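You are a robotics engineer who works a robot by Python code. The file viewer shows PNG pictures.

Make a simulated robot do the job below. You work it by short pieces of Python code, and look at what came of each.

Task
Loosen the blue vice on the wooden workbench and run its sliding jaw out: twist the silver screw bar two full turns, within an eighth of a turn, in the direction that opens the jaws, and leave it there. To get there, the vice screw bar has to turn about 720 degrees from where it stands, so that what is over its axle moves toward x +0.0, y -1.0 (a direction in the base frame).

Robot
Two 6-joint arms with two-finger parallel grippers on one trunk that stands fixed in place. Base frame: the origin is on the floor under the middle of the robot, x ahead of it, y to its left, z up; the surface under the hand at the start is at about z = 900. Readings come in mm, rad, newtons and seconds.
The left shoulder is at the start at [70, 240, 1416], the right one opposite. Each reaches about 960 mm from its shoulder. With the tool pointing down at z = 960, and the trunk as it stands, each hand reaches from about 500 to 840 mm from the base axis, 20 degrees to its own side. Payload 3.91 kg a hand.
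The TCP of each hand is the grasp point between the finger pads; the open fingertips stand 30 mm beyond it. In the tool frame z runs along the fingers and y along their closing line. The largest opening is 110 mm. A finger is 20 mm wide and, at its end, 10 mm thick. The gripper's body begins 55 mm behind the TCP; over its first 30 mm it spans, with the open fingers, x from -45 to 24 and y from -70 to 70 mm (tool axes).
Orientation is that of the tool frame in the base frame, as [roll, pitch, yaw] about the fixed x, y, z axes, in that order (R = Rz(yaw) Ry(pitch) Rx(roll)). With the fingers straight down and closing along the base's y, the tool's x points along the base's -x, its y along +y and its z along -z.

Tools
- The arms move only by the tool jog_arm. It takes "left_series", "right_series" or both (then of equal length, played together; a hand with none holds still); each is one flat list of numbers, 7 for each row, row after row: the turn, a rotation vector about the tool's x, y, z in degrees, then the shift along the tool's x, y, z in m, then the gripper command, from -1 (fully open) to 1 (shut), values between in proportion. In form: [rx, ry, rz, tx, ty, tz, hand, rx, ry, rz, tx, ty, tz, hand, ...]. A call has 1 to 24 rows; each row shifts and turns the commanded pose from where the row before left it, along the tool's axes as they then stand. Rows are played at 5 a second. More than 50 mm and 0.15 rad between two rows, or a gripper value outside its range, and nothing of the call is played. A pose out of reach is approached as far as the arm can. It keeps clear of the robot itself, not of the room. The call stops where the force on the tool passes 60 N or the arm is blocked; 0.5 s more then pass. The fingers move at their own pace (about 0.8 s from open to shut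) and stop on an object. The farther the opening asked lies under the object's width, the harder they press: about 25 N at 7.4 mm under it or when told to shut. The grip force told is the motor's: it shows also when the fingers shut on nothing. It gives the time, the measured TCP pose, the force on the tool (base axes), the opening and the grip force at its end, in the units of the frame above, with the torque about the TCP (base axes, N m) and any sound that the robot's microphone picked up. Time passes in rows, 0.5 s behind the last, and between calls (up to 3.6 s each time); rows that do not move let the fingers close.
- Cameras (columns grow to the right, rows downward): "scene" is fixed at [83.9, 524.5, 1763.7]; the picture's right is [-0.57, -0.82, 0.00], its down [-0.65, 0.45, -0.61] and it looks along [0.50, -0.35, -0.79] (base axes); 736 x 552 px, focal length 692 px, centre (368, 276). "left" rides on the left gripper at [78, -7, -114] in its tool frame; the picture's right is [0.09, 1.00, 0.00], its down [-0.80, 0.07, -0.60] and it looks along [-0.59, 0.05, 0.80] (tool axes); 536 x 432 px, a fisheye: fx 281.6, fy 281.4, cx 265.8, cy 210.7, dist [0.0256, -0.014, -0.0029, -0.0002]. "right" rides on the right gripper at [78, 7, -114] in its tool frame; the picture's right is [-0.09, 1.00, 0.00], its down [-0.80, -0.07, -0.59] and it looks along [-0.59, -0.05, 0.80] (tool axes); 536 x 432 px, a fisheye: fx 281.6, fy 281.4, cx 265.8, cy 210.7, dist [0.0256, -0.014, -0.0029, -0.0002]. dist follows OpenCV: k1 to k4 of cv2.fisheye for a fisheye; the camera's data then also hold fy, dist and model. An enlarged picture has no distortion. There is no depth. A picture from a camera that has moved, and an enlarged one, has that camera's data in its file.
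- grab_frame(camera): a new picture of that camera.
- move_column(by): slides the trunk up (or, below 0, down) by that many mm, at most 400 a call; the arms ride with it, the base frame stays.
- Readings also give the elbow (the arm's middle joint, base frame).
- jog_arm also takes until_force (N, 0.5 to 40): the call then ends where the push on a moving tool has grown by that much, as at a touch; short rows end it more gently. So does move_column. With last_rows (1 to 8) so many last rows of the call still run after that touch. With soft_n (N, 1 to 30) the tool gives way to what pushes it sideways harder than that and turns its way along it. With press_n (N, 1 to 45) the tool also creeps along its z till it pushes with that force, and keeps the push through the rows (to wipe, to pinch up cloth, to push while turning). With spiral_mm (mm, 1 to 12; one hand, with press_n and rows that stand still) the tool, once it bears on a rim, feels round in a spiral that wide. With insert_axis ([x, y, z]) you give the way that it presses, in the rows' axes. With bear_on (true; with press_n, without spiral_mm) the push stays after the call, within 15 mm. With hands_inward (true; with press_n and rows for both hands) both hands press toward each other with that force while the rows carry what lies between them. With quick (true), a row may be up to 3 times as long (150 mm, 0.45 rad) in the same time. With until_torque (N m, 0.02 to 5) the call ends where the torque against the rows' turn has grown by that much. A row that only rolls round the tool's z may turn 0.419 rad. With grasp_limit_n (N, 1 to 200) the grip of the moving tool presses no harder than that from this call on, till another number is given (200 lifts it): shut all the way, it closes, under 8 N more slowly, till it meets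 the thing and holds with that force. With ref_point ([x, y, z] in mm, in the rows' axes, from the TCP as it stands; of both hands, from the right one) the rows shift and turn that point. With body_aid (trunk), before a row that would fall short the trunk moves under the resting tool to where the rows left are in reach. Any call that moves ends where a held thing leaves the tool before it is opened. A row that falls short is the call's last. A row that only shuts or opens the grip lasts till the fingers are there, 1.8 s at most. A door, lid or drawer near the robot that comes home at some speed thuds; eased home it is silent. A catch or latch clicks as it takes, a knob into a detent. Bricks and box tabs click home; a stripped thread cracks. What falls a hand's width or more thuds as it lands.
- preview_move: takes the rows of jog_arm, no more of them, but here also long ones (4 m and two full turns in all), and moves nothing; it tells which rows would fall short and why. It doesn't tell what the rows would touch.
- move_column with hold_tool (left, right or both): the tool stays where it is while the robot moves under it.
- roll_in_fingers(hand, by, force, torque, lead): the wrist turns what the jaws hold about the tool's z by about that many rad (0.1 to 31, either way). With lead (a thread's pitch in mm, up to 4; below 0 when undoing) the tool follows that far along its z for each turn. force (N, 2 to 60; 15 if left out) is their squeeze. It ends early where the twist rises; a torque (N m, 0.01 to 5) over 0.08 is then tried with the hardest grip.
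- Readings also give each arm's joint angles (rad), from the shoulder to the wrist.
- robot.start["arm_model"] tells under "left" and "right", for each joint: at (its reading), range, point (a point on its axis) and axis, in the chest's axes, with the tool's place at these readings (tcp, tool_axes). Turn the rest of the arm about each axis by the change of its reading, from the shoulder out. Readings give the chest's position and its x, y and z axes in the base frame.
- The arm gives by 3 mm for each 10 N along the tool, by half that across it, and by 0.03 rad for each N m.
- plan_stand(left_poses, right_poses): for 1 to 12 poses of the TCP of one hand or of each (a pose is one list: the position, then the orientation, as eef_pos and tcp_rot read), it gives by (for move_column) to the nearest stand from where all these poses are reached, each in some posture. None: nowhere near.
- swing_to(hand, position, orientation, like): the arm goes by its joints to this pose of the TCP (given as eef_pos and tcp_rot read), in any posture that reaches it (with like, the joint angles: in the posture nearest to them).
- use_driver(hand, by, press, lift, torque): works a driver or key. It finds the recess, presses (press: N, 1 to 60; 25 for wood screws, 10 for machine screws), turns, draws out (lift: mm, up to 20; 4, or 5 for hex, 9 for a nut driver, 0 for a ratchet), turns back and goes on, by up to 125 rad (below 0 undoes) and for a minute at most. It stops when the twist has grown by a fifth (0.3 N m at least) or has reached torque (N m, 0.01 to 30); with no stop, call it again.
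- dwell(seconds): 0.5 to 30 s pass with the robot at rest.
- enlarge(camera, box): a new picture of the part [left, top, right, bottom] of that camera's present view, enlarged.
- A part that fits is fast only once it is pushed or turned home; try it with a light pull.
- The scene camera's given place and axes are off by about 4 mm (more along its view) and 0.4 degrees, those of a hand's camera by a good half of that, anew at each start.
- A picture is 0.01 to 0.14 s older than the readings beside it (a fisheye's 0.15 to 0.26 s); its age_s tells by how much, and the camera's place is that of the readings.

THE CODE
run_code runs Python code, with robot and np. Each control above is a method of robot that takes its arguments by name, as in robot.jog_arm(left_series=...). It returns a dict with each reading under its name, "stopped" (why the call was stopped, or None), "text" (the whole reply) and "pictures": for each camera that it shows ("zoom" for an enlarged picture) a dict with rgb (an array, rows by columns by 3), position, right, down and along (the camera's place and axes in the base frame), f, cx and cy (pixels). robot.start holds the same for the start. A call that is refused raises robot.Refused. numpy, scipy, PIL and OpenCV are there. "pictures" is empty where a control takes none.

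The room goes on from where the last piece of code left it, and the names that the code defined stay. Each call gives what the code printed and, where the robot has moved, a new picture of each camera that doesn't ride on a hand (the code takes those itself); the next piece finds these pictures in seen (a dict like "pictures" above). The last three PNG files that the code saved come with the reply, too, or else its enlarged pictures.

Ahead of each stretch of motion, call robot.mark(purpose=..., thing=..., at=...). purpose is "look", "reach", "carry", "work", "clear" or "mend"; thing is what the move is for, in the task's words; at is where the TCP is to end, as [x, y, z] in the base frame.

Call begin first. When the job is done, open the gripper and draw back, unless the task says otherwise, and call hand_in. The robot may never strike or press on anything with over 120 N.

Request:
begin()

```text
The code runs in /workdir/runs/start0.
time: 0.0
left_eef_pos: [724.9, 239.4, 1100.9]
left_tcp_rot: [-3.141, -0.001, -3.141]
left_ft_force: [0.2, 0.1, 0.3]
left_moment: [0.02, 0.02, -0.01]
left_width: 109.6
left_grip_force: 0.2
left_joint angles: [0.833, 0.0, 0.0, 1.19, 0.0, -2.021, 0.002]
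left_elbow: [385.5, 240.8, 1154.3]
right_eef_pos: [726.0, -240.9, 1101.3]
right_tcp_rot: [3.14, -0.002, 3.141]
right_ft_force: [-0.2, 0.3, 0.7]
right_moment: [0.0, 0.01, 0.02]
right_width: 110.0
right_grip_force: 0.1
right_joint angles: [0.834, 0.0, 0.0, 1.19, 0.0, -2.021, 0.0]
right_elbow: [387.5, -238.2, 1158.4]
trunk travel left (down, up): [-911.0, 29.0]
chest position: [5.7, -0.3, 1414.9]
chest axes: [[1.0, 0.0, -0.0041], [0.0, 1.0, 0.0], [0.0041, 0.0, 1.0]]
at 0 s; pictures: scene
```

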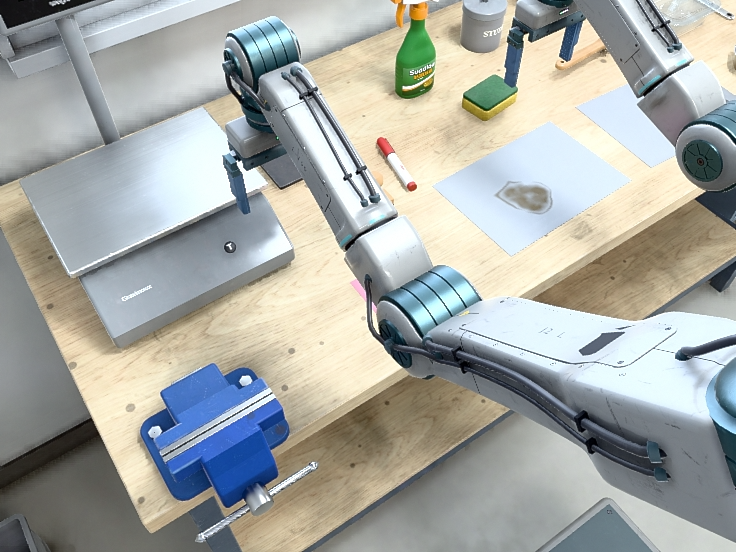

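```python
import json
s=robot.start
print(s.keys())
print(s['arm_model'])
p=s['pictures']['scene']; print({k:v for k,v in p.items() if k!='rgb'})
z=robot.enlarge(camera='scene',box=[120,350,360,552])
print({k:v for k,v in z['pictures']['zoom'].items() if k!='rgb'})
from PIL import Image
Image.fromarray(z['pictures']['zoom']['rgb']).save('z.png')
l=robot.grab_frame(camera='left')
Image.fromarray(l['pictures']['left']['rgb']).save('l.png')
print({k:v for k,v in l['pictures']['left'].items() if k!='rgb'})
```

```text
dict_keys(['stopped', 'text', 'time', 'left_eef_pos', 'left_tcp_rot', 'left_ft_force', 'left_moment', 'left_width', 'left_grip_force', 'left_joint angles', 'left_elbow', 'right_eef_pos', 'right_tcp_rot', 'right_ft_force', 'right_moment', 'right_width', 'right_grip_force', 'right_joint angles', 'right_elbow', 'trunk travel left (down, up)', 'chest position', 'chest axes', 'pictures', 'arm_model'])
{'left': {'at': [0.83287, 0.0, 0.0, 1.19066, 0.00035, -2.02039, 0.00122], 'range': [[-1.15192, 2.96706], [-0.40143, 2.56563], [0.0, 0.0], [0.03491, 2.51327], [-2.86234, 2.86234], [-2.00713, 2.00713], [-3.00197, 3.00197]], 'point': [[64.2, 165.8, 1.0], [64.2, 240.0, 1.0], [155.5, 240.0, -81.4], [382.1, 240.0, -258.7], [494.3, 239.9, -225.9], [714.0, 239.9, -117.9], [714.4, 239.9, -172.9]], 'axis': [[0.0, -1.0, 0.0], [0.6697, 0.0, 0.7427], [0.0, 0.0, 0.0], [0.0, -1.0, 0.0], [-0.8975, 0.0, -0.4411], [-0.0002, -1.0, 0.0003], [-0.0073, 0.0003, 1.0]], 'slides': [False, False, False, False, False, False, False], 'tcp': [715.4, 239.9, -307.9], 'tool_axes': [[-1.0, -0.001, -0.0073], [-0.001, 1.0, -0.0003], [0.0073, -0.0003, -1.0]]}, 'right': {'at': [0.83444, 0.00017, 0.0, 1.19014, 0.00017, -2.02057, 0.00017], 'range': [[-1.15192, 2.96706], [-0.40143, 2.56563], [0.0, 0.0], [0.03491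, 2.51327], [-2.86234, 2.86234], [-2.00713, 2.00713], [-3.00197, 3.00197]], 'point': [[64.2, -165.8, 1.0], [64.2, -240.0, 1.0], [155.7, -240.0, -81.3], [382.5, -240.1, -258.3], [494.7, -240.1, -225.3], [714.2, -240.1, -117.0], [714.7, -240.1, -172.0]], 'axis': [[0.0, -1.0, 0.0], [-0.6685, 0.0, -0.7437], [0.0, 0.0, 0.0], [-0.0001, -1.0, 0.0001], [0.897, -0.0001, 0.4421], [0.0, -1.0, 0.0], [0.0082, 0.0, -1.0]], 'slides': [False, False, False, False, False, False, False], 'tcp': [715.8, -240.1, -307.0], 'tool_axes': [[-1.0, 0.0003, -0.0082], [0.0003, 1.0, 0.0], [0.0082, 0.0, -1.0]]}}
{'position': array([  83.9,  524.5, 1763.7]), 'right': array([-0.5683, -0.8228,  0.    ]), 'down': array([-0.6505,  0.4493, -0.6124]), 'along': array([ 0.5038, -0.348 , -0.7906]), 'f': 692.3, 'cx': 368.0, 'cy': 276.0, 'age_s': 0.1}
{'position': array([  83.9,  524.5, 1763.7]), 'right': array([-0.5683, -0.8228,  0.    ]), 'down': array([-0.6505,  0.4493, -0.6124]), 'along': array([ 0.5038, -0.348 , -0.7906]), 'f': 1891.8, 'cx': 717.8, 'cy': -202.2, 'age_s': 0.1}
{'position': array([ 646.5,  232.6, 1214.4]), 'right': array([-8.93e-02,  9.96e-01, -6.00e-04]), 'down': array([0.8016, 0.0723, 0.5936]), 'along': array([ 0.5913,  0.0525, -0.8048]), 'f': 281.6, 'cx': 265.8, 'cy': 210.7, 'fy': 281.4, 'dist': array([ 0.0256, -0.014 , -0.0029, -0.0002]), 'model': 'fisheye', 'age_s': 0.254}
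at 0 s; pictures: z.png, l.png
```

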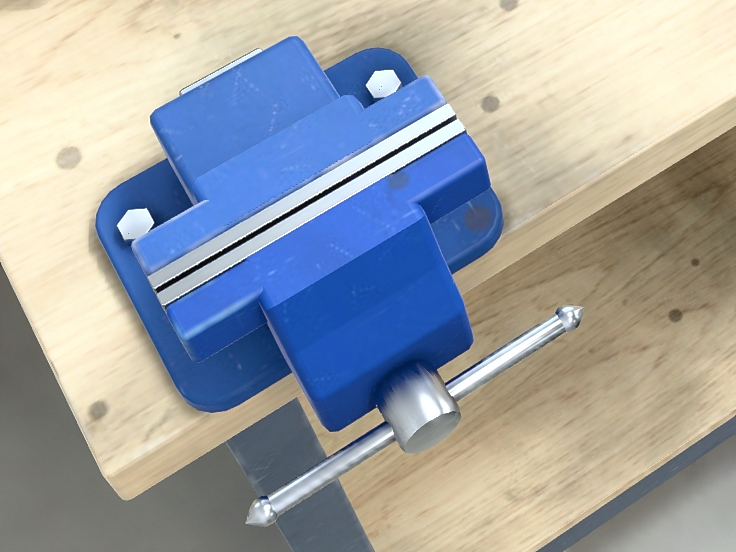

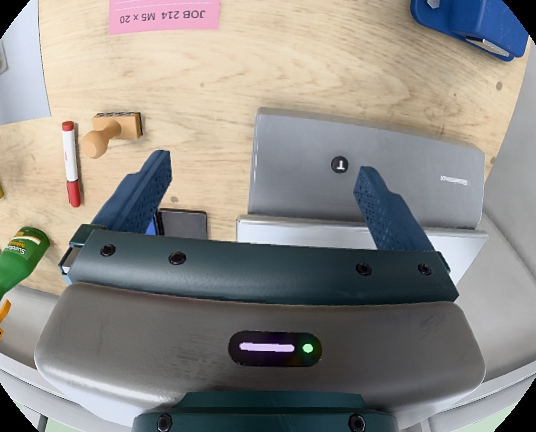

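```python
def ray(p,u,v):
    if p.get('model')=='fisheye':
        import cv2
        K=np.array([[p['f'],0,p['cx']],[0,p['fy'],p['cy']],[0,0,1]])
        x,y=cv2.fisheye.undistortPoints(np.array([[[u,v]]],float),K,np.array(p['dist']))[0,0]
    else:
        x=(u-p['cx'])/p['f']; y=(v-p['cy'])/p.get('fy',p['f'])
    d=p['right']*x+p['down']*y+p['along']
    return np.array(p['position']),d/np.linalg.norm(d)
def hit(p,u,v,val,ax=2):
    o,d=ray(p,u,v); return o+d*(val-o[ax])/d[ax]
Z=z['pictures']['zoom']
np.set_printoptions(precision=1,suppress=True)
for n,(u,v) in dict(corner=(107,479),edge1=(736,98),edge2=(505,236),edge3=(230,403),side=(0,250)).items(): print(n,hit(Z,u,v,900))
for n,(u,v) in dict(endL=(247,522),endR=(584,308),ballL=(261,513),ballR=(569,318),hubface=(432,433),boltL=(135,224),boltR=(383,84),jawL=(155,290),jawR=(456,117)).items():
    print(n,[hit(Z,u,v,h) for h in (915,930,945,960,1000,1020)])
z2=robot.enlarge(camera='scene',box=[185,445,325,550]); Z2=z2['pictures']['zoom']
Image.fromarray(Z2['rgb']).save('z2.png')
z3=robot.enlarge(camera='left',box=[390,0,536,110]); Z3=z3['pictures']['zoom']
Image.fromarray(Z3['rgb']).save('z3.png')
```

```text
corner [470.9 592.4 900. ]
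edge1 [468.3 247.6 900. ]
edge2 [470.2 384.3 900. ]
edge3 [471.1 531.4 900. ]
side [603.7 590.5 900. ]
endL [array([412. , 548.3, 915. ]), array([406.2, 547.9, 930. ]), array([400.4, 547.5, 945. ]), array([394.6, 547.1, 960. ]), array([ 379.1,  545.9, 1000. ]), array([ 371.4,  545.4, 1020. ])]
endR [array([411.2, 374.8, 915. ]), array([405.4, 377.4, 930. ]), array([399.6, 380. , 945. ]), array([393.8, 382.7, 960. ]), array([ 378.4,  389.8, 1000. ]), array([ 370.7,  393.3, 1020. ])]
ballL [array([412. , 541.6, 915. ]), array([406.2, 541.2, 930. ]), array([400.4, 540.9, 945. ]), array([394.6, 540.6, 960. ]), array([ 379.1,  539.8, 1000. ]), array([ 371.4,  539.4, 1020. ])]
ballR [array([411. , 383.1, 915. ]), array([405.2, 385.6, 930. ]), array([399.5, 388.1, 945. ]), array([393.7, 390.6, 960. ]), array([ 378.3,  397.3, 1000. ]), array([ 370.5,  400.6, 1020. ])]
hubface [array([400.2, 462.4, 915. ]), array([394.6, 463.5, 930. ]), array([389. , 464.6, 945. ]), array([383.4, 465.7, 960. ]), array([ 368.5,  468.7, 1000. ]), array([ 361. ,  470.1, 1020. ])]
boltL [array([570.4, 530.6, 915. ]), array([561.8, 530.5, 930. ]), array([553.2, 530.4, 945. ]), array([544.6, 530.3, 960. ]), array([ 521.7,  530. , 1000. ]), array([ 510.2,  529.9, 1020. ])]
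boltR [array([570.1, 395.3, 915. ]), array([561.5, 397.6, 930. ]), array([552.9, 399.9, 945. ]), array([544.3, 402.2, 960. ]), array([ 521.4,  408.3, 1000. ]), array([ 509.9,  411.3, 1020. ])]
jawL [array([533.9, 536.7, 915. ]), array([525.9, 536.5, 930. ]), array([517.9, 536.3, 945. ]), array([510. , 536.1, 960. ]), array([ 488.8,  535.5, 1000. ]), array([ 478.2,  535.2, 1020. ])]
jawR [array([532.7, 374.2, 915. ]), array([524.7, 376.8, 930. ]), array([516.8, 379.5, 945. ]), array([508.9, 382.2, 960. ]), array([ 487.7,  389.2, 1000. ]), array([ 477.2,  392.8, 1020. ])]
at 0 s; pictures: z2.png, z3.png
```

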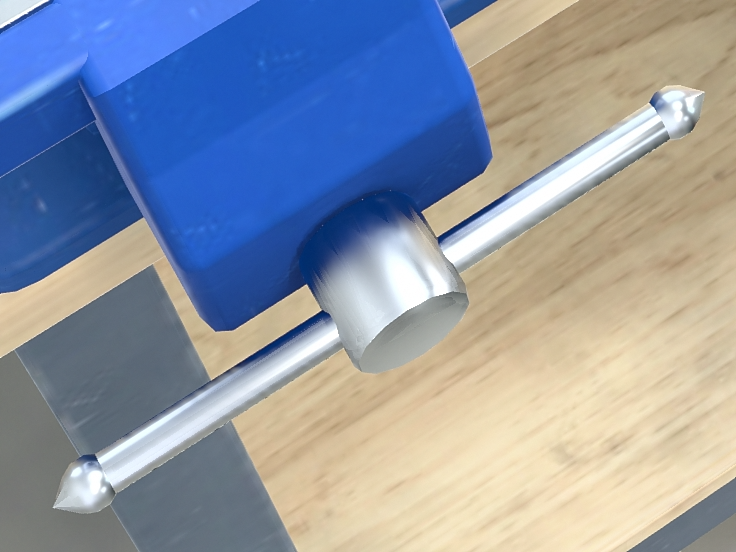

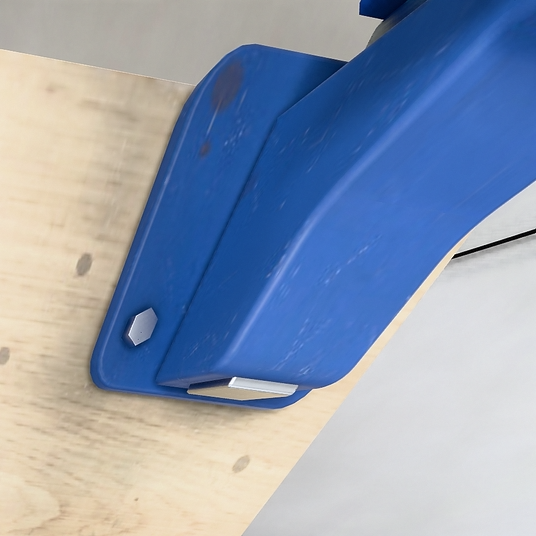

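```python
from scipy.spatial.transform import Rotation as Rot
from scipy.optimize import least_squares
M=s['arm_model']['left']
CP=np.array(s['chest position']); CA=np.array(s['chest axes']).T
def fk(q,full=False):
    R=np.eye(3); t=np.zeros(3); pts=[]
    for i in range(7):
        a=np.array(M['axis'][i]); pt=np.array(M['point'][i])
        pts.append(CP+CA@(R@pt+t))
        if np.linalg.norm(a)<.5: continue
        Ri=Rot.from_rotvec(a/np.linalg.norm(a)*(q[i]-M['at'][i])).as_matrix()
        t=R@(pt-Ri@pt)+t; R=R@Ri
    P=CP+CA@(R@np.array(M['tcp'])+t); RR=CA@R@np.array(M['tool_axes']).T
    return (P,RR,pts) if full else (P,RR)
q0=np.array(s['left_joint angles'])
np.set_printoptions(precision=2,suppress=True,linewidth=160)
print(fk(q0))
idx=[0,1,3,4,5,6]
def ik(P,R,qi):
    def f(x):
        q=np.zeros(7); q[idx]=x; p,r=fk(q)
        return np.r_[(p-P)/200,Rot.from_matrix(r@R.T).as_rotvec()]
    r=least_squares(f,np.array(qi)[idx]); q=np.zeros(7); q[idx]=r.x; return q,np.linalg.norm(r.fun)
Rdown=np.diag([-1.,1,-1])
def Rt(tilt=0,yaw=0,roll=0):
    return Rot.from_euler('z',yaw,degrees=True).as_matrix()@Rot.from_euler('y',-(90-tilt),degrees=True).as_matrix()@Rdown@Rot.from_euler('z',roll,degrees=True).as_matrix()
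print(Rt())
for tilt,yaw in((0,0),(10,0)):
    q=np.array([-.5,.4,0,1.6,0,.5,0])
    print('tilt',tilt,yaw)
    for a in range(0,360,45):
        P=np.array([388,464-58*np.cos(np.radians(a)),950-58*np.sin(np.radians(a))])
        q,e=ik(P,Rt(tilt,yaw),q); print(a,P,q,round(e,4),fk(q,True)[2][3])
```

```text
(array([ 719.73,  239.66, 1103.93]), array([[-1., -0.,  0.],
       [-0.,  1.,  0.],
       [-0.,  0., -1.]]))
[[-0.  0.  1.]
 [ 0.  1.  0.]
 [-1.  0. -0.]]
tilt 0 0
0 [388. 406. 950.] [-0.62  0.5   0.    1.8   0.73  0.43 -0.27] 0.0 [-123.01  436.33 1111.29]
45 [388.   422.99 908.99] [-0.57  0.47  0.    1.65  0.54  0.5  -0.07] 0.0 [-109.51  426.48 1097.15]
90 [388. 464. 892.] [-0.54  0.53  0.    1.53  0.5   0.57  0.04] 0.0 [ -94.74  446.75 1101.74]
135 [388.   505.01 908.99] [-0.56  0.63  0.    1.52  0.59  0.6   0.05] 0.0 [ -89.25  482.88 1125.74]
180 [388. 522. 950.] [-0.64  0.76  0.    1.63  0.81  0.6  -0.07] 0.0 [ -91.37  522.03 1165.06]
225 [388.   505.01 991.01] [-0.72  0.85  0.    1.78  1.07  0.6  -0.28] 0.0 [ -94.17  546.72 1198.09]
270 [ 388.  464. 1008.] [-0.73  0.8   0.    1.9   1.17  0.54 -0.46] 0.0 [-105.86  533.5  1189.15]
315 [388.   422.99 991.01] [-0.68  0.63  0.    1.91  1.03  0.45 -0.47] 0.0 [-122.18  482.19 1145.81]
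tilt 10 0
0 [388. 406. 950.] [-0.65  0.56  0.    1.9   1.26  0.26 -0.74] 0.0 [-125.02  458.3  1128.02]
45 [388.   422.99 908.99] [-0.61  0.53  0.    1.75  0.84  0.29 -0.33] 0.0 [-115.56  446.17 1113.18]
90 [388. 464. 892.] [-0.59  0.59  0.    1.64  0.69  0.35 -0.11] 0.0 [-102.08  467.23 1120.41]
135 [388.   505.01 908.99] [-0.62  0.71  0.    1.63  0.8   0.4  -0.1 ] 0.0 [ -93.93  505.85 1149.5 ]
180 [388. 522. 950.] [-0.7   0.85  0.    1.72  1.1   0.44 -0.27] 0.0 [ -88.49  548.5  1196.41]
225 [388.   505.01 991.01] [-0.79  0.97  0.    1.87  1.42  0.5  -0.53] 0.0 [ -81.25  576.79 1236.67]
270 [ 388.  464. 1008.] [-0.78  0.92  0.    1.99  1.6   0.47 -0.78] 0.0 [ -92.54  564.73 1224.66]
315 [388.   422.99 991.01] [-0.72  0.72  0.    2.    1.58  0.35 -0.94] 0.0 [-117.44  509.54 1169.47]
at 0 s; pictures: none, as the robot has not moved
```

```python
Ppre=np.array([335,400,985.])
qp,e=ik(Ppre,Rt(),[-.6,.5,0,1.8,.7,.4,-.3]); print(qp,e)
for t in np.linspace(0,1,21):
    q=q0+(qp-q0)*t; P,R,pts=fk(q,True)
    print(round(t,2),P,'z',R[:,2],'tip',P+30*R[:,2],'cam',P+R@[78,-7,-114],'el',pts[3])
print(robot.plan_stand(left_poses=[list(np.r_[[388,464-58*np.cos(a),950-58*np.sin(a)],Rot.from_matrix(Rt(1)).as_euler('xyz')]) for a in np.radians(np.arange(0,360,45))])['text'])
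```

```text
[-0.8   0.58  0.    1.96  0.92  0.51 -0.43] 2.524175645620425e-11
0.0 [ 719.73  239.66 1103.93] z [ 0.  0. -1.] tip [ 719.79  239.66 1073.93] cam [ 641.5   232.51 1217.77] el [ 386.77  239.7  1154.67]
0.05 [ 718.82  251.53 1065.29] z [ 0.09 -0.02 -1.  ] tip [ 721.38  250.9  1035.41] cam [ 631.24  248.22 1172.3 ] el [ 364.31  251.54 1129.82]
0.1 [ 715.02  263.07 1030.1 ] z [ 0.17 -0.04 -0.98] tip [ 720.08  261.88 1000.55] cam [ 618.69  263.09 1129.35] el [ 339.7   263.36 1107.16]
0.15 [708.45 274.29 998.53] z [ 0.25 -0.06 -0.97] tip [715.98 272.6  969.53] cam [ 604.07  277.15 1089.22] el [ 313.17  275.17 1086.89]
0.2 [699.25 285.14 970.72] z [ 0.33 -0.07 -0.94] tip [709.19 283.03 942.49] cam [ 587.57  290.42 1052.15] el [ 284.96  286.94 1069.19]
0.25 [687.55 295.57 946.77] z [ 0.41 -0.08 -0.91] tip [699.84 293.1  919.51] cam [ 569.42  302.9  1018.33] el [ 255.35  298.68 1054.2 ]
0.3 [673.52 305.53 926.71] z [ 0.48 -0.09 -0.87] tip [688.06 302.75 900.61] cam [549.81 314.58 987.91] el [ 224.62  310.37 1042.04]
0.35 [657.32 314.94 910.54] z [ 0.56 -0.1  -0.83] tip [673.99 311.91 885.78] cam [528.96 325.44 960.98] el [ 193.06  322.   1032.8 ]
0.4 [639.12 323.76 898.21] z [ 0.62 -0.11 -0.78] tip [657.79 320.52 874.95] cam [507.06 335.45 937.61] el [ 160.97  333.56 1026.53]
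0.45 [619.11 331.94 889.63] z [ 0.68 -0.11 -0.72] tip [639.64 328.53 868.02] cam [484.29 344.58 917.82] el [ 128.65  345.04 1023.26]
0.5 [597.48 339.5  884.66] z [ 0.74 -0.12 -0.66] tip [619.71 335.96 864.83] cam [460.85 352.82 901.58] el [  96.39  356.44 1022.98]
0.55 [574.42 346.45 883.14] z [ 0.79 -0.12 -0.6 ] tip [598.19 342.82 865.2 ] cam [436.91 360.14 888.82] el [  64.5   367.73 1025.66]
0.6 [550.14 352.86 884.88] z [ 0.84 -0.12 -0.53] tip [575.27 349.18 868.92] cam [412.61 366.57 879.47] el [  33.28  378.93 1031.21]
0.65 [524.82 358.81 889.65] z [ 0.88 -0.12 -0.46] tip [551.14 355.16 875.73] cam [388.11 372.11 873.38] el [   2.99  390.   1039.55]
0.7 [498.68 364.43 897.21] z [ 0.91 -0.12 -0.39] tip [526.01 360.88 885.36] cam [363.55 376.83 870.42] el [ -26.09  400.95 1050.55]
0.75 [471.9  369.87 907.28] z [ 0.94 -0.11 -0.32] tip [500.08 366.53 897.53] cam [339.05 380.79 870.39] el [ -53.72  411.76 1064.04]
0.8 [444.69 375.3  919.58] z [ 0.96 -0.1  -0.26] tip [473.54 372.29 911.92] cam [314.71 384.08 873.12] el [ -79.65  422.44 1079.86]
0.85 [417.24 380.87 933.81] z [ 0.98 -0.08 -0.19] tip [446.6  378.34 928.19] cam [290.66 386.82 878.37] el [-103.68  432.95 1097.79]
0.9 [389.7  386.75 949.67] z [ 0.99 -0.06 -0.12] tip [419.42 384.87 946.03] cam [266.97 389.12 885.93] el [-125.62  443.31 1117.61]
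0.95 [362.24 393.09 966.83] z [ 1.   -0.03 -0.06] tip [392.18 392.05 965.08] cam [243.73 391.14 895.56] el [-145.31  453.5  1139.09]
1.0 [335. 400. 985.] z [ 1. -0. -0.] tip [365. 400. 985.] cam [221. 393. 907.] el [-162.62  463.51 1161.97]
by: 0.0
at 0 s; pictures: scene
```

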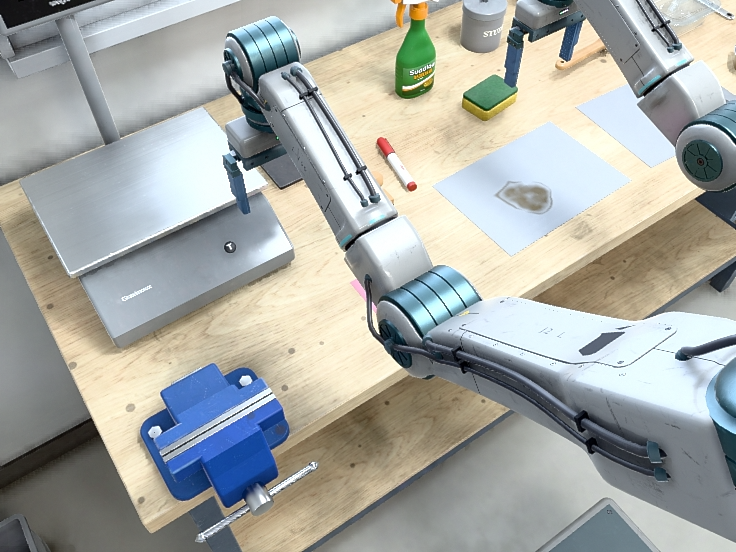

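```python
def pose(r): return np.array(r['left_eef_pos']),Rot.from_euler('xyz',r['left_tcp_rot']).as_matrix()
def rows(P,R,targets):
    out=[]
    for (p,r,g) in targets:
        out+=list(Rot.from_matrix(R.T@r).as_rotvec(degrees=True))+list(R.T@(p-P)/1000)+[g]
        P,R=p,r
    return [float(x) for x in out]
P0,R0=pose(s)
Ppre=np.array([332,404,985.])
off=P0-fk(q0)[0]
qp,e=ik(Ppre,Rt(),qp)
B=np.array([P0,[560,265,1105],[385,325,1075],Ppre])
def bez(B,t): return (1-t)**3*B[0]+3*t*(1-t)**2*B[1]+3*t*t*(1-t)*B[2]+t**3*B[3]
N=19
w=np.minimum(1,np.minimum((np.arange(N)+.7)/3,(N-np.arange(N)-.3)/3.5)); T=np.cumsum(w)/w.sum()
tg=[];q=q0.copy()
for t in T:
    qq=q0+(qp-q0)*t
    def f(x):
        a=qq.copy();a[[0,1,3]]=x;return fk(a)[0]+off*(1-t)-bez(B,t)
    qq[[0,1,3]]=least_squares(f,q[[0,1,3]]).x;q=qq
    P,R,pts=fk(q,True); R=Rot.from_matrix(R).as_matrix(); P=bez(B,t)
    tg.append((P,R,float(min(1,-1+2*t/.6))))
    print(round(t,2),P,'z',R[:,2],'cam',P+R@[78,-7,-114],'el',pts[3].round(),q)
ser=rows(P0,R0,tg); A=np.array(ser).reshape(-1,7)
print(np.radians(np.linalg.norm(A[:,:3],axis=1)),np.linalg.norm(A[:,3:6],axis=1)*1000)
print(robot.preview_move(left_series=ser)['text'])
```

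```text
0.01 [ 717.75  240.53 1101.06] z [ 0.09 -0.01 -1.  ] cam [ 629.41  234.97 1207.33] el [ 370.  242. 1136.] [ 0.77  0.01  0.    1.3   0.01 -1.98 -0.  ]
0.05 [ 700.35  243.45 1101.26] z [ 0.27 -0.03 -0.96] cam [ 594.63  241.42 1190.41] el [ 335.  248. 1103.] [ 0.65  0.02  0.    1.51  0.05 -1.89 -0.02]
0.11 [ 672.67  248.61 1101.03] z [ 0.46 -0.05 -0.89] cam [ 550.55  251.66 1165.89] el [ 284.  260. 1066.] [ 0.5   0.05  0.    1.73  0.1  -1.75 -0.04]
0.17 [ 642.    255.04 1099.98] z [ 0.61 -0.07 -0.79] cam [ 510.44  263.67 1141.77] el [ 230.  277. 1040.] [ 0.35  0.09  0.    1.9   0.16 -1.6  -0.07]
0.23 [ 611.61  262.21 1098.04] z [ 0.71 -0.09 -0.69] cam [ 475.98  276.91 1120.79] el [ 178.  300. 1024.] [ 0.22  0.15  0.    2.03  0.21 -1.44 -0.1 ]
0.29 [ 581.68  270.09 1095.18] z [ 0.78 -0.11 -0.61] cam [ 445.3   291.83 1102.72] el [ 128.  328. 1019.] [ 0.09  0.22  0.    2.11  0.27 -1.28 -0.12]
0.35 [ 552.41  278.66 1091.37] z [ 0.83 -0.14 -0.54] cam [ 417.47  308.77 1087.39] el [  80.  362. 1024.] [-0.03  0.3   0.    2.18  0.33 -1.12 -0.15]
0.41 [ 523.97  287.9  1086.56] z [ 0.85 -0.18 -0.49] cam [ 392.09  327.85 1074.66] el [  37.  402. 1040.] [-0.14  0.41  0.    2.22  0.39 -0.96 -0.17]
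0.48 [ 496.56  297.77 1080.72] z [ 0.86 -0.23 -0.45] cam [ 369.1   348.92 1064.36] el [   0.  447. 1068.] [-0.25  0.53  0.    2.24  0.44 -0.81 -0.2 ]
0.54 [ 470.36  308.27 1073.82] z [ 0.85 -0.28 -0.44] cam [ 348.63  371.52 1056.21] el [ -26.  493. 1107.] [-0.36  0.67  0.    2.25  0.5  -0.65 -0.23]
0.6 [ 445.57  319.37 1065.81] z [ 0.83 -0.35 -0.44] cam [ 330.8   394.85 1049.62] el [ -40.  538. 1156.] [-0.47  0.82  0.    2.25  0.56 -0.49 -0.25]
0.66 [ 422.37  331.05 1056.66] z [ 0.79 -0.41 -0.46] cam [ 315.59  417.99 1043.67] el [ -41.  578. 1211.] [-0.58  0.97  0.    2.23  0.62 -0.33 -0.28]
0.72 [ 400.94  343.28 1046.33] z [ 0.74 -0.47 -0.48] cam [ 302.66  440.17 1037.19] el [ -28.  610. 1267.] [-0.69  1.13  0.    2.2   0.67 -0.18 -0.31]
0.79 [ 381.48  356.05 1034.78] z [ 0.69 -0.53 -0.5 ] cam [ 291.3   460.74 1028.89] el [  -4.  631. 1318.] [-0.81  1.27  0.    2.16  0.73 -0.02 -0.33]
0.85 [ 364.18  369.33 1021.99] z [ 0.57 -0.59 -0.57] cam [ 291.14  486.63 1027.92] el [  63.  649. 1386.] [-0.95  1.52  0.    2.11  0.79  0.14 -0.36]
0.91 [ 349.22  383.1  1007.91] z [ 0.56 -0.62 -0.55] cam [ 276.51  500.75 1009.05] el [  82.  650. 1399.] [-1.06  1.58  0.    2.05  0.85  0.3  -0.39]
0.96 [339.4  394.05 996.14] z [ 0.53 -0.64 -0.56] cam [270.77 514.12 997.28] el [ 114.  648. 1414.] [-1.15  1.67  0.    2.    0.89  0.42 -0.41]
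0.99 [334.02 401.08 988.31] z [ 0.51 -0.66 -0.56] cam [267.79 522.49 989.27] el [ 136.  645. 1419.] [-1.21  1.72  0.    1.97  0.92  0.5  -0.42]
1.0 [332. 404. 985.] z [ 0.5  -0.66 -0.56] cam [266.69 525.92 985.82] el [ 144.  643. 1420.] [-1.24  1.75  0.    1.95  0.93  0.53 -0.42]
[0.09 0.18 0.22 0.19 0.15 0.13 0.12 0.11 0.11 0.11 0.11 0.11 0.1  0.09 0.18 0.05 0.04 0.02 0.01] [ 7.24 17.65 28.16 31.35 31.29 31.08 30.74 30.28 29.72 29.05 28.32 27.54 26.75 25.98 25.29 24.74 18.84 11.81  4.86]
every row is in reach
at 0 s; pictures: scene
```

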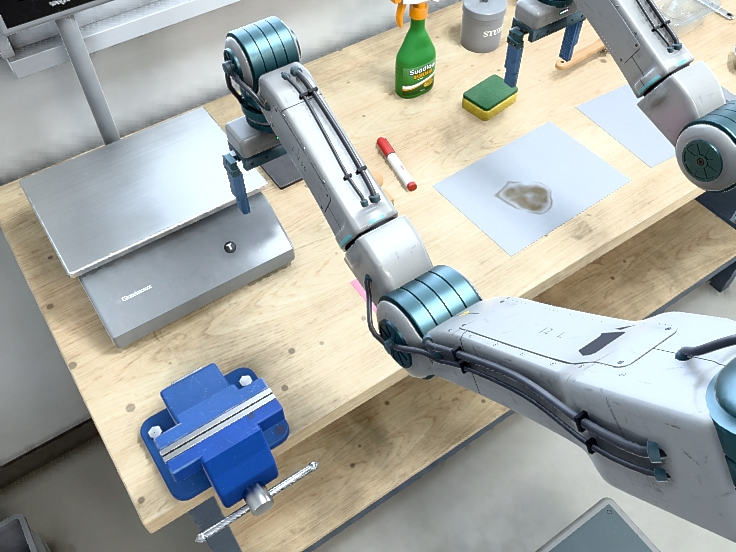

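```python
B=np.array([P0,[560,262,1105],[395,315,1060],Ppre])
def make(N):
    w=np.minimum(1,np.minimum((np.arange(N)+.7)/3,(N-np.arange(N)-.3)/3.5)); T=np.cumsum(w)/w.sum()
    tg=[];q=q0.copy();qs=[]
    for t in T:
        qq=q0+(qp-q0)*t**2
        def f(x):
            a=qq.copy();a[[0,1,3,5]]=x;p,r=fk(a)
            return np.r_[p+off*(1-t)-bez(B,t),300*(np.arctan2(r[0,2],-r[2,2])-t*np.pi/2)]
        qq[[0,1,3,5]]=least_squares(f,q[[0,1,3,5]]).x;q=qq
        P,R,pts=fk(q,True); R=Rot.from_matrix(R).as_matrix(); P=bez(B,t)
        tg.append((P,R,float(min(1,-1+2*t/.6))));qs.append(q)
    return tg,qs
tg,qs=make(19)
for (P,R,g),q in zip(tg,qs): print(P,'z',R[:,2],'cam',P+R@[78,-7,-114],'el',fk(q,True)[2][3].round(),q)
ser=rows(P0,R0,tg); A=np.array(ser).reshape(-1,7)
print(np.radians(np.linalg.norm(A[:,:3],axis=1)),np.linalg.norm(A[:,3:6],axis=1)*1000)
print(robot.preview_move(left_series=ser)['text'])
```

```text
[ 717.76  240.4  1101.05] z [ 0.02  0.   -1.  ] cam [ 637.21  233.07 1213.24] el [ 380.  240. 1146.] [ 0.81  0.    0.    1.24  0.   -2.03  0.  ]
[ 700.42  242.98 1101.15] z [ 0.08  0.   -1.  ] cam [ 613.82  235.38 1208.73] el [ 361.  242. 1126.] [ 0.74  0.01  0.    1.37  0.   -2.03  0.  ]
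[ 672.96  247.55 1100.59] z [ 0.16  0.01 -0.99] cam [ 577.28  239.94 1200.16] el [ 332.  246. 1099.] [ 0.64  0.02  0.    1.54  0.01 -2.02 -0.  ]
[ 642.7   253.3  1098.93] z [ 0.26  0.01 -0.97] cam [ 537.73  246.32 1188.72] el [ 297.  253. 1074.] [ 0.54  0.03  0.    1.71  0.03 -1.99 -0.01]
[ 612.82  259.78 1096.22] z [ 0.35  0.01 -0.94] cam [ 499.53  254.2  1175.35] el [ 260.  263. 1052.] [ 0.43  0.06  0.    1.87  0.05 -1.94 -0.02]
[ 583.48  266.98 1092.48] z [ 0.44  0.01 -0.9 ] cam [ 462.94  263.82 1160.22] el [ 219.  276. 1035.] [ 0.32  0.09  0.    2.    0.08 -1.86 -0.03]
[ 554.82  274.92 1087.75] z [ 0.53  0.01 -0.85] cam [ 428.26  275.64 1143.51] el [ 174.  295. 1022.] [ 0.21  0.14  0.    2.11  0.12 -1.76 -0.05]
[ 526.99  283.6  1082.03] z [ 0.61  0.01 -0.8 ] cam [ 395.86  290.33 1125.5 ] el [ 124.  321. 1017.] [ 0.09  0.2   0.    2.2   0.16 -1.63 -0.07]
[ 500.12  293.03 1075.37] z [ 0.68 -0.01 -0.73] cam [ 366.3   308.93 1106.47] el [  71.  357. 1022.] [-0.05  0.29  0.    2.27  0.21 -1.46 -0.09]
[ 474.38  303.22 1067.8 ] z [ 0.75 -0.05 -0.66] cam [ 340.61  332.89 1086.66] el [  16.  406. 1044.] [-0.2   0.42  0.    2.32  0.27 -1.23 -0.12]
[ 449.89  314.19 1059.33] z [ 0.8  -0.14 -0.58] cam [ 320.93  363.76 1065.78] el [ -31.  470. 1091.] [-0.36  0.6   0.    2.32  0.33 -0.92 -0.15]
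[ 426.81  325.92 1049.99] z [ 0.83 -0.29 -0.48] cam [ 309.56  398.87 1042.18] el [ -56.  536. 1162.] [-0.53  0.81  0.    2.27  0.41 -0.52 -0.18]
[ 405.28  338.45 1039.82] z [ 0.83 -0.41 -0.38] cam [ 298.77  423.4  1016.  ] el [ -63.  572. 1214.] [-0.67  0.94  0.    2.18  0.49 -0.16 -0.22]
[ 385.45  351.76 1028.84] z [ 0.84 -0.45 -0.29] cam [280.52 433.48 990.89] el [ -74.  577. 1232.] [-0.75  0.97  0.    2.12  0.57  0.08 -0.26]
[ 367.46  365.87 1017.07] z [ 0.89 -0.41 -0.22] cam [258.01 433.9  966.85] el [ -95.  566. 1229.] [-0.8   0.92  0.    2.07  0.67  0.23 -0.3 ]
[ 351.46  380.79 1004.55] z [ 0.95 -0.3  -0.13] cam [236.07 425.39 942.7 ] el [-123.  539. 1212.] [-0.83  0.82  0.    2.02  0.77  0.35 -0.35]
[340.56 392.86 994.39] z [ 0.98 -0.16 -0.07] cam [223.29 412.48 923.74] el [-146.  506. 1190.] [-0.83  0.71  0.    1.99  0.85  0.44 -0.39]
[334.39 400.71 987.77] z [ 1.   -0.05 -0.02] cam [218.8  401.82 911.83] el [-159.  480. 1174.] [-0.82  0.63  0.    1.96  0.91  0.5  -0.41]
[332. 404. 985.] z [1. 0. 0.] cam [218. 397. 907.] el [-163.  468. 1166.] [-0.81  0.59  0.    1.95  0.93  0.53 -0.42]
[0.02 0.06 0.09 0.1  0.1  0.1  0.11 0.12 0.14 0.16 0.2  0.23 0.17 0.12 0.14 0.2  0.19 0.14 0.06] [ 7.21 17.53 27.84 30.85 30.69 30.44 30.11 29.71 29.24 28.71 28.13 27.52 26.9  26.29 25.71 25.21 19.17 11.98  4.92]
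every row is in reach
at 0 s; pictures: scene
```

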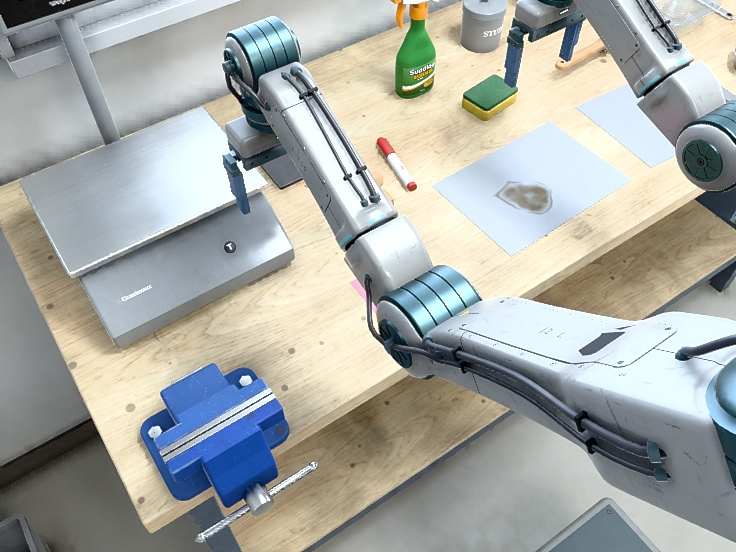

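```python
B=np.array([P0,[570,262,1095],[420,315,1035],Ppre])
def make(N):
    w=np.minimum(1,np.minimum((np.arange(N)+.7)/3,(N-np.arange(N)-.3)/4.5)); T=np.cumsum(w)/w.sum()
    tg=[];q=q0.copy();qs=[]
    for t in T:
        qq=q0+(qp-q0)*t**2
        def f(x):
            a=qq.copy();a[[0,3,5]]=x;p,r=fk(a)
            return np.r_[(p+off*(1-t)-bez(B,t))[[0,2]],300*(np.arctan2(r[0,2],-r[2,2])-(t+.35*t*(1-t))*np.pi/2)]
        qq[[0,3,5]]=least_squares(f,q[[0,3,5]]).x;q=qq
        P,R,pts=fk(q,True); R=Rot.from_matrix(R).as_matrix(); P=P+off*(1-t)
        tg.append((P,R,float(min(1,-1+2*t/.6))));qs.append(q)
    return tg,qs
tg,qs=make(20)
for (P,R,g),q in zip(tg,qs): print(P,'z',R[:,2],'cam',P+R@[78,-7,-114],'el',fk(q,True)[2][3].round(),q)
ser=rows(P0,R0,tg); A=np.array(ser).reshape(-1,7)
print(np.radians(np.linalg.norm(A[:,:3],axis=1)),np.linalg.norm(A[:,3:6],axis=1)*1000)
print(robot.preview_move(left_series=ser)['text'])
```

```text
[ 718.39  239.45 1100.62] z [ 0.03 -0.   -1.  ] cam [ 637.07  232.31 1212.26] el [ 379.  240. 1145.] [ 0.8   0.    0.    1.25  0.   -2.02  0.  ]
[ 702.62  239.93 1099.68] z [ 0.1  -0.   -0.99] cam [ 613.57  232.96 1205.28] el [ 359.  240. 1124.] [ 0.73  0.    0.    1.38  0.   -2.01  0.  ]
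[ 677.68  241.49 1097.47] z [ 0.21 -0.   -0.98] cam [ 577.53  235.16 1192.65] el [ 327.  242. 1096.] [ 0.63  0.01  0.    1.55  0.01 -1.97 -0.  ]
[ 650.2   243.8  1094.04] z [ 0.32 -0.01 -0.95] cam [ 539.42  238.81 1176.7 ] el [ 290.  246. 1069.] [ 0.52  0.02  0.    1.72  0.02 -1.91 -0.01]
[ 623.02  246.02 1089.66] z [ 0.43 -0.02 -0.9 ] cam [ 503.43  243.24 1159.08] el [ 249.  252. 1047.] [ 0.4   0.03  0.    1.87  0.05 -1.83 -0.02]
[ 596.22  247.48 1084.42] z [ 0.53 -0.03 -0.85] cam [ 469.63  247.99 1140.14] el [ 206.  259. 1029.] [ 0.29  0.05  0.    1.99  0.07 -1.72 -0.03]
[ 569.88  247.64 1078.4 ] z [ 0.61 -0.05 -0.79] cam [ 438.13  252.63 1120.19] el [ 160.  268. 1016.] [ 0.17  0.07  0.    2.09  0.11 -1.6  -0.05]
[ 544.06  246.27 1071.69] z [ 0.69 -0.08 -0.72] cam [ 408.99  256.81 1099.49] el [ 111.  279. 1009.] [ 0.05  0.1   0.    2.17  0.15 -1.45 -0.07]
[ 518.85  243.66 1064.36] z [ 0.75 -0.12 -0.65] cam [ 382.26  260.37 1078.3 ] el [  61.  291. 1008.] [-0.07  0.13  0.    2.23  0.2  -1.28 -0.09]
[ 494.31  240.79 1056.51] z [ 0.81 -0.16 -0.57] cam [ 357.88  263.47 1056.9 ] el [  13.  306. 1014.] [-0.19  0.16  0.    2.26  0.25 -1.09 -0.11]
[ 470.53  239.31 1048.21] z [ 0.85 -0.2  -0.49] cam [ 335.55  266.74 1035.67] el [ -32.  321. 1026.] [-0.3   0.2   0.    2.27  0.32 -0.9  -0.14]
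[ 447.57  241.03 1039.54] z [ 0.88 -0.24 -0.41] cam [ 314.84  271.17 1014.96] el [ -70.  339. 1043.] [-0.41  0.24  0.    2.26  0.38 -0.7  -0.17]
[ 425.51  247.65 1030.6 ] z [ 0.91 -0.26 -0.33] cam [295.33 277.93 995.04] el [-102.  358. 1062.] [-0.5   0.29  0.    2.24  0.46 -0.49 -0.21]
[ 404.42  260.61 1021.46] z [ 0.93 -0.27 -0.26] cam [276.76 288.25 975.98] el [-127.  378. 1083.] [-0.59  0.34  0.    2.21  0.54 -0.29 -0.25]
[ 384.39  281.4  1012.2 ] z [ 0.95 -0.24 -0.19] cam [259.2  303.52 957.71] el [-146.  399. 1105.] [-0.66  0.4   0.    2.16  0.63 -0.09 -0.29]
[ 365.47  311.65 1002.92] z [ 0.97 -0.19 -0.12] cam [243.05 325.55 940.07] el [-158.  422. 1127.] [-0.72  0.46  0.    2.11  0.72  0.11 -0.33]
[350.81 344.82 995.33] z [ 0.99 -0.12 -0.07] cam [231.3  350.32 925.92] el [-164.  441. 1145.] [-0.77  0.51  0.    2.05  0.81  0.29 -0.37]
[340.64 374.17 989.83] z [ 1.   -0.06 -0.03] cam [223.82 373.04 915.8 ] el [-164.  455. 1157.] [-0.79  0.55  0.    2.    0.87  0.41 -0.4 ]
[334.48 394.94 986.4 ] z [ 1.   -0.02 -0.01] cam [219.62 389.62 909.55] el [-163.  465. 1164.] [-0.81  0.58  0.    1.97  0.91  0.5  -0.42]
[332. 404. 985.] z [1. 0. 0.] cam [218. 397. 907.] el [-163.  468. 1166.] [-0.81  0.59  0.    1.95  0.93  0.53 -0.42]
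[0.03 0.07 0.11 0.12 0.12 0.11 0.11 0.11 0.11 0.11 0.1  0.09 0.08 0.08 0.08 0.09 0.09 0.07 0.05 0.02] [ 6.51 15.81 25.08 27.79 27.62 27.34 27.02 26.71 26.39 25.92 25.24 24.6  24.71 26.39 30.32 36.87 37.05 31.54 21.93  9.5 ]
every row is in reach
at 0 s; pictures: scene
```

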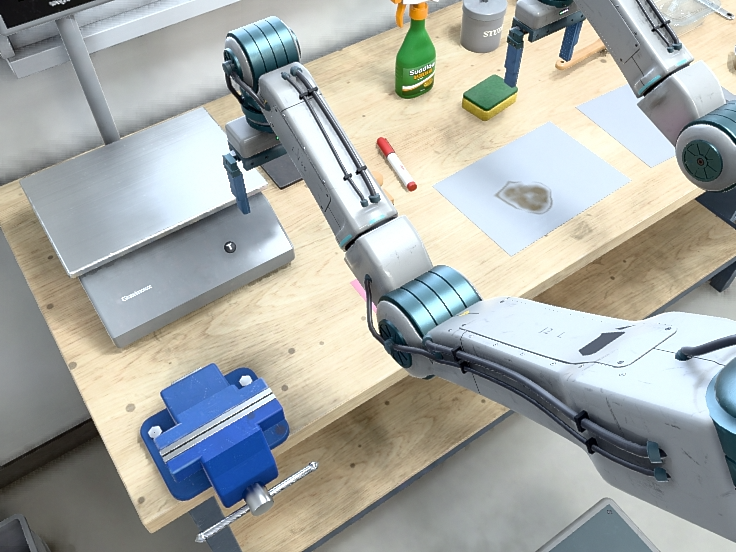

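```python
robot.mark(purpose='reach',thing='silver screw bar of the vice',at=[float(x) for x in Ppre])
r=robot.jog_arm(left_series=ser); print(r['text'])
print(pose(r))
L1=robot.grab_frame(camera='left')['pictures']['left']
Image.fromarray(L1['rgb']).save('l.png'); print({k:v for k,v in L1.items() if k!='rgb'})
```

```text
time: 5.6
left_eef_pos: [330.1, 402.8, 987.2]
left_tcp_rot: [-1.305, 1.567, -1.302]
left_ft_force: [0.1, 0.8, 0.0]
left_moment: [-0.02, -0.02, 0.0]
left_width: 0.1
left_grip_force: 19.2
left_joint angles: [-0.822, 0.597, 0.0, 1.962, 0.935, 0.538, -0.426]
left_elbow: [-164.7, 469.4, 1172.9]
right_eef_pos: [724.3, -238.8, 1101.7]
right_tcp_rot: [-3.141, -0.003, 3.141]
right_ft_force: [0.9, 0.0, -0.2]
right_moment: [0.01, -0.01, 0.01]
right_width: 110.0
right_grip_force: 0.0
right_joint angles: [0.84, 0.0, 0.0, 1.176, 0.0, -2.014, 0.0]
right_elbow: [389.7, -239.5, 1160.4]
left joints allow a turn about the tool's z of: [2.443, -3.316]
trunk travel left (down, up): [-911.0, 29.0]
chest position: [1.9, 1.4, 1415.3]
chest axes: [[1.0, 0.0, -0.002], [0.0, 1.0, -0.0009], [0.002, 0.0009, 1.0]]
(array([330.1, 402.8, 987.2]), array([[ 0., -0.,  1.],
       [-0.,  1.,  0.],
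       [-1., -0.,  0.]]))
{'position': array([216.8, 397. , 908.5]), 'right': array([ 0.  ,  1.  , -0.09]), 'down': array([-0.59,  0.08,  0.8 ]), 'along': array([0.8 , 0.06, 0.59]), 'f': 281.6, 'cx': 265.8, 'cy': 210.7, 'fy': 281.4, 'dist': array([ 0.03, -0.01, -0.  , -0.  ]), 'model': 'fisheye', 'age_s': 0.235}
at 6 s; pictures: scene, l.png
```

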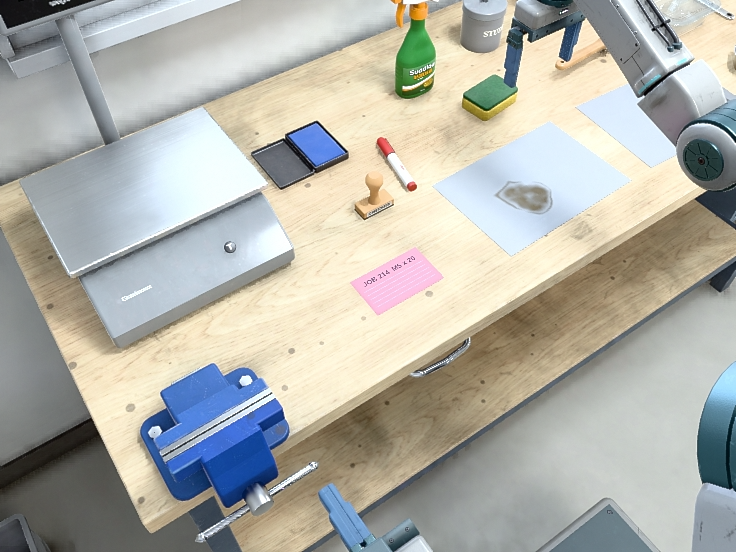

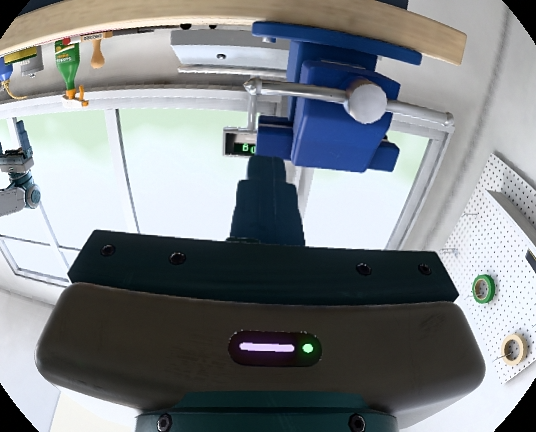

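```python
LZ=robot.enlarge(camera='left',box=[230,5,470,200])['pictures']['zoom']
im=Image.fromarray(LZ['rgb']); print(im.size,{k:v for k,v in LZ.items() if k!='rgb'})
im.resize((im.width*2,im.height*2),Image.LANCZOS).save('lz.png')
SZ=robot.enlarge(camera='scene',box=[180,400,400,552])['pictures']['zoom']
Image.fromarray(SZ['rgb']).save('sz.png')
```

```text
(536, 536) {'position': array([216.8, 397. , 908.5]), 'right': array([ 0.  ,  1.  , -0.09]), 'down': array([-0.59,  0.08,  0.8 ]), 'along': array([0.8 , 0.06, 0.59]), 'f': 410.6, 'cx': 63.4, 'cy': 513.7, 'age_s': 0.235}
at 6 s; pictures: lz.png, sz.png
```

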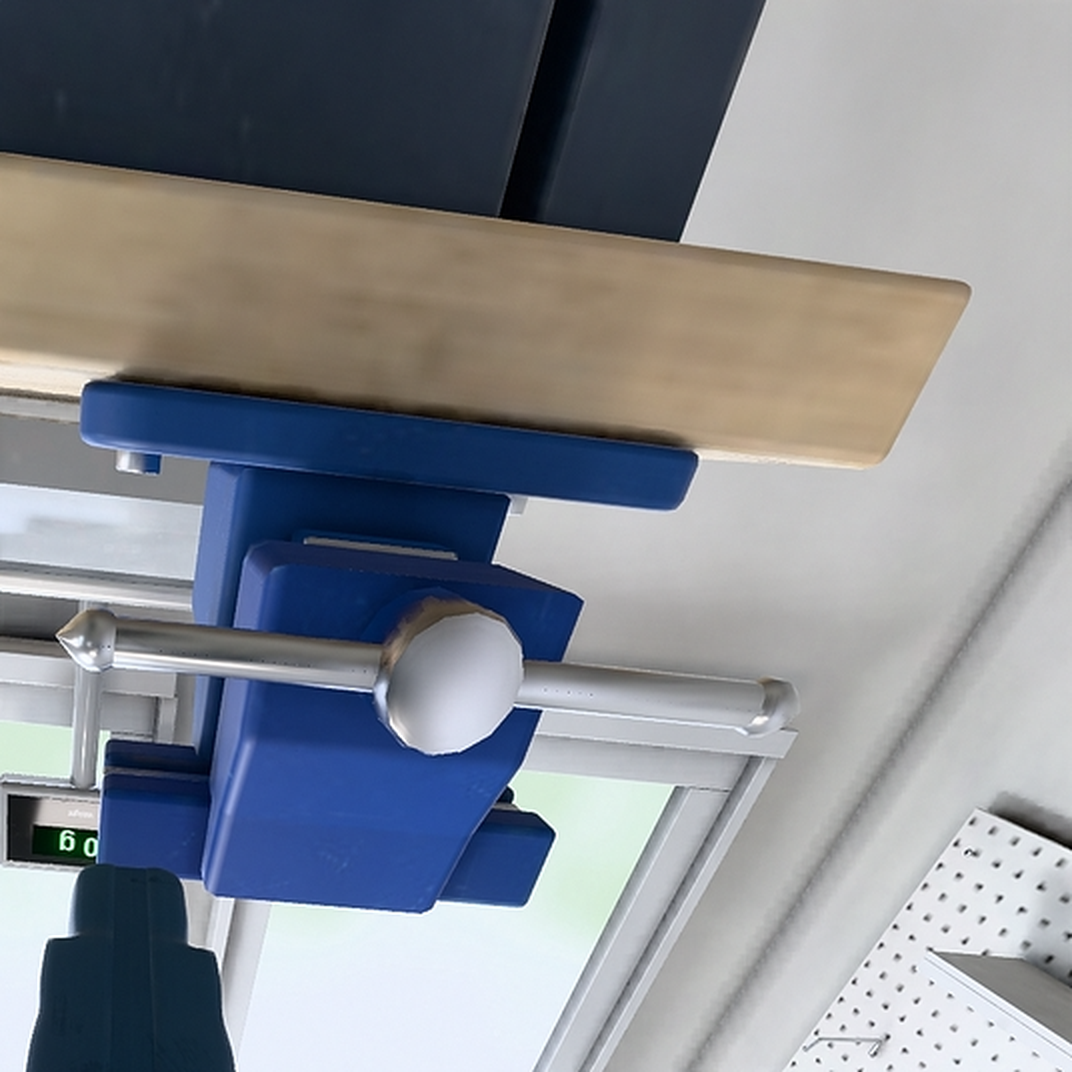

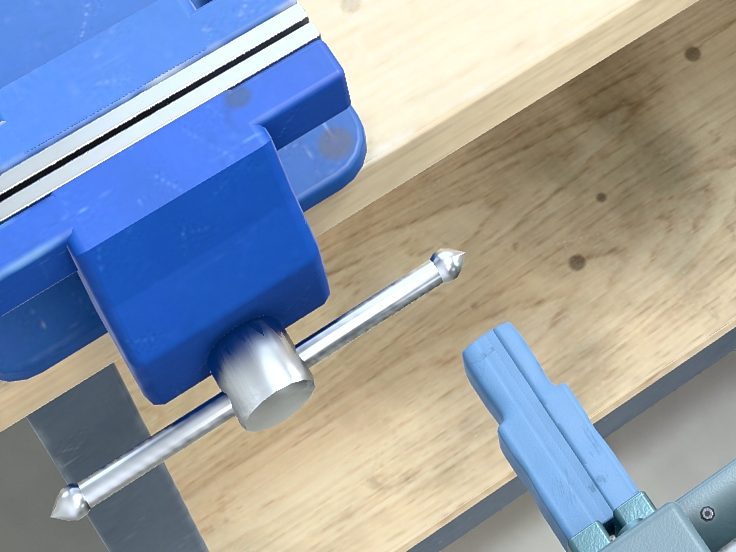

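```python
def tri(*rs):
    A=np.zeros((3,3));b=np.zeros(3)
    for o,d in rs:
        Q=np.eye(3)-np.outer(d,d);A+=Q;b+=Q@o
    x=np.linalg.solve(A,b);return x,[round(float(np.linalg.norm(np.cross(x-o,d))),2) for o,d in rs]
pts=dict(tipR=((466,252),(56,636)),ballR=((447,264),(92,640)),ballL=((72,502),(768,707)),hubface=((280,405),(455,683)),
 finger=((488,337),(128,868)),bodyBR=((328,290),(272,562)),bodyBL=((158,404),(583,600)),topR=((268,138),(213,895)),topL=((80,254),(430,911)))
for n,(a,b) in pts.items(): print(n,*tri(ray(SZ,*a),ray(LZ,b[0]/2,b[1]/2)))
print('corner',*tri(ray(Z,107,479),ray(LZ,880/2,467/2)))
P,R=pose(r); print('tip',P+30*R[:,2])
print('finger steps',[hit(SZ,u,v,990) for u,v in((464,353),(512,324),(499,424),(553,385),(499,436),(567,386))])
print('hub',[hit(SZ,u,v,953) for u,v in((243,425),(314,380),(210,365),(280,325))])
print('bar',[hit(SZ,u,v,953) for u,v in((360,304),(372,324),(433,270),(84,495))])
```

```text
tipR [399.65 382.68 945.78] [3.01, 3.01]
ballR [399.6  390.49 945.75] [2.59, 2.59]
ballL [400.81 539.71 944.98] [0.3, 0.3]
hubface [389.11 464.87 944.33] [0.85, 0.85]
finger [357.25 399.32 975.88] [4.1, 4.1]
bodyBR [421.68 428.9  930.63] [1.75, 1.75]
bodyBL [419.51 499.68 930.94] [0.59, 0.59]
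topR [ 443.15  430.85 1022.86] [3.2, 3.2]
topL [ 442.93  500.76 1021.39] [0.93, 0.93]
corner [471.97 591.43 899.56] [1.26, 1.26]
tip [360.1  402.89 987.23]
finger steps [array([352.4, 407.2, 990. ]), array([351.63, 388.27, 990.  ]), array([325.31, 410.43, 990.  ]), array([326.03, 388.35, 990.  ]), array([321.95, 412.59, 990.  ]), array([323.06, 384.65, 990.  ])]
hub [array([387.43, 478.81, 953.  ]), array([387.16, 450.44, 953.  ]), array([412.84, 478.15, 953.  ]), array([411.47, 450.5 , 953.  ])]
bar [array([401.86, 422.9 , 953.  ]), array([393.01, 423.13, 953.  ]), array([397.78, 394.48, 953.  ]), array([397.3 , 535.35, 953.  ])]
at 6 s; pictures: none, as the robot has not moved
```

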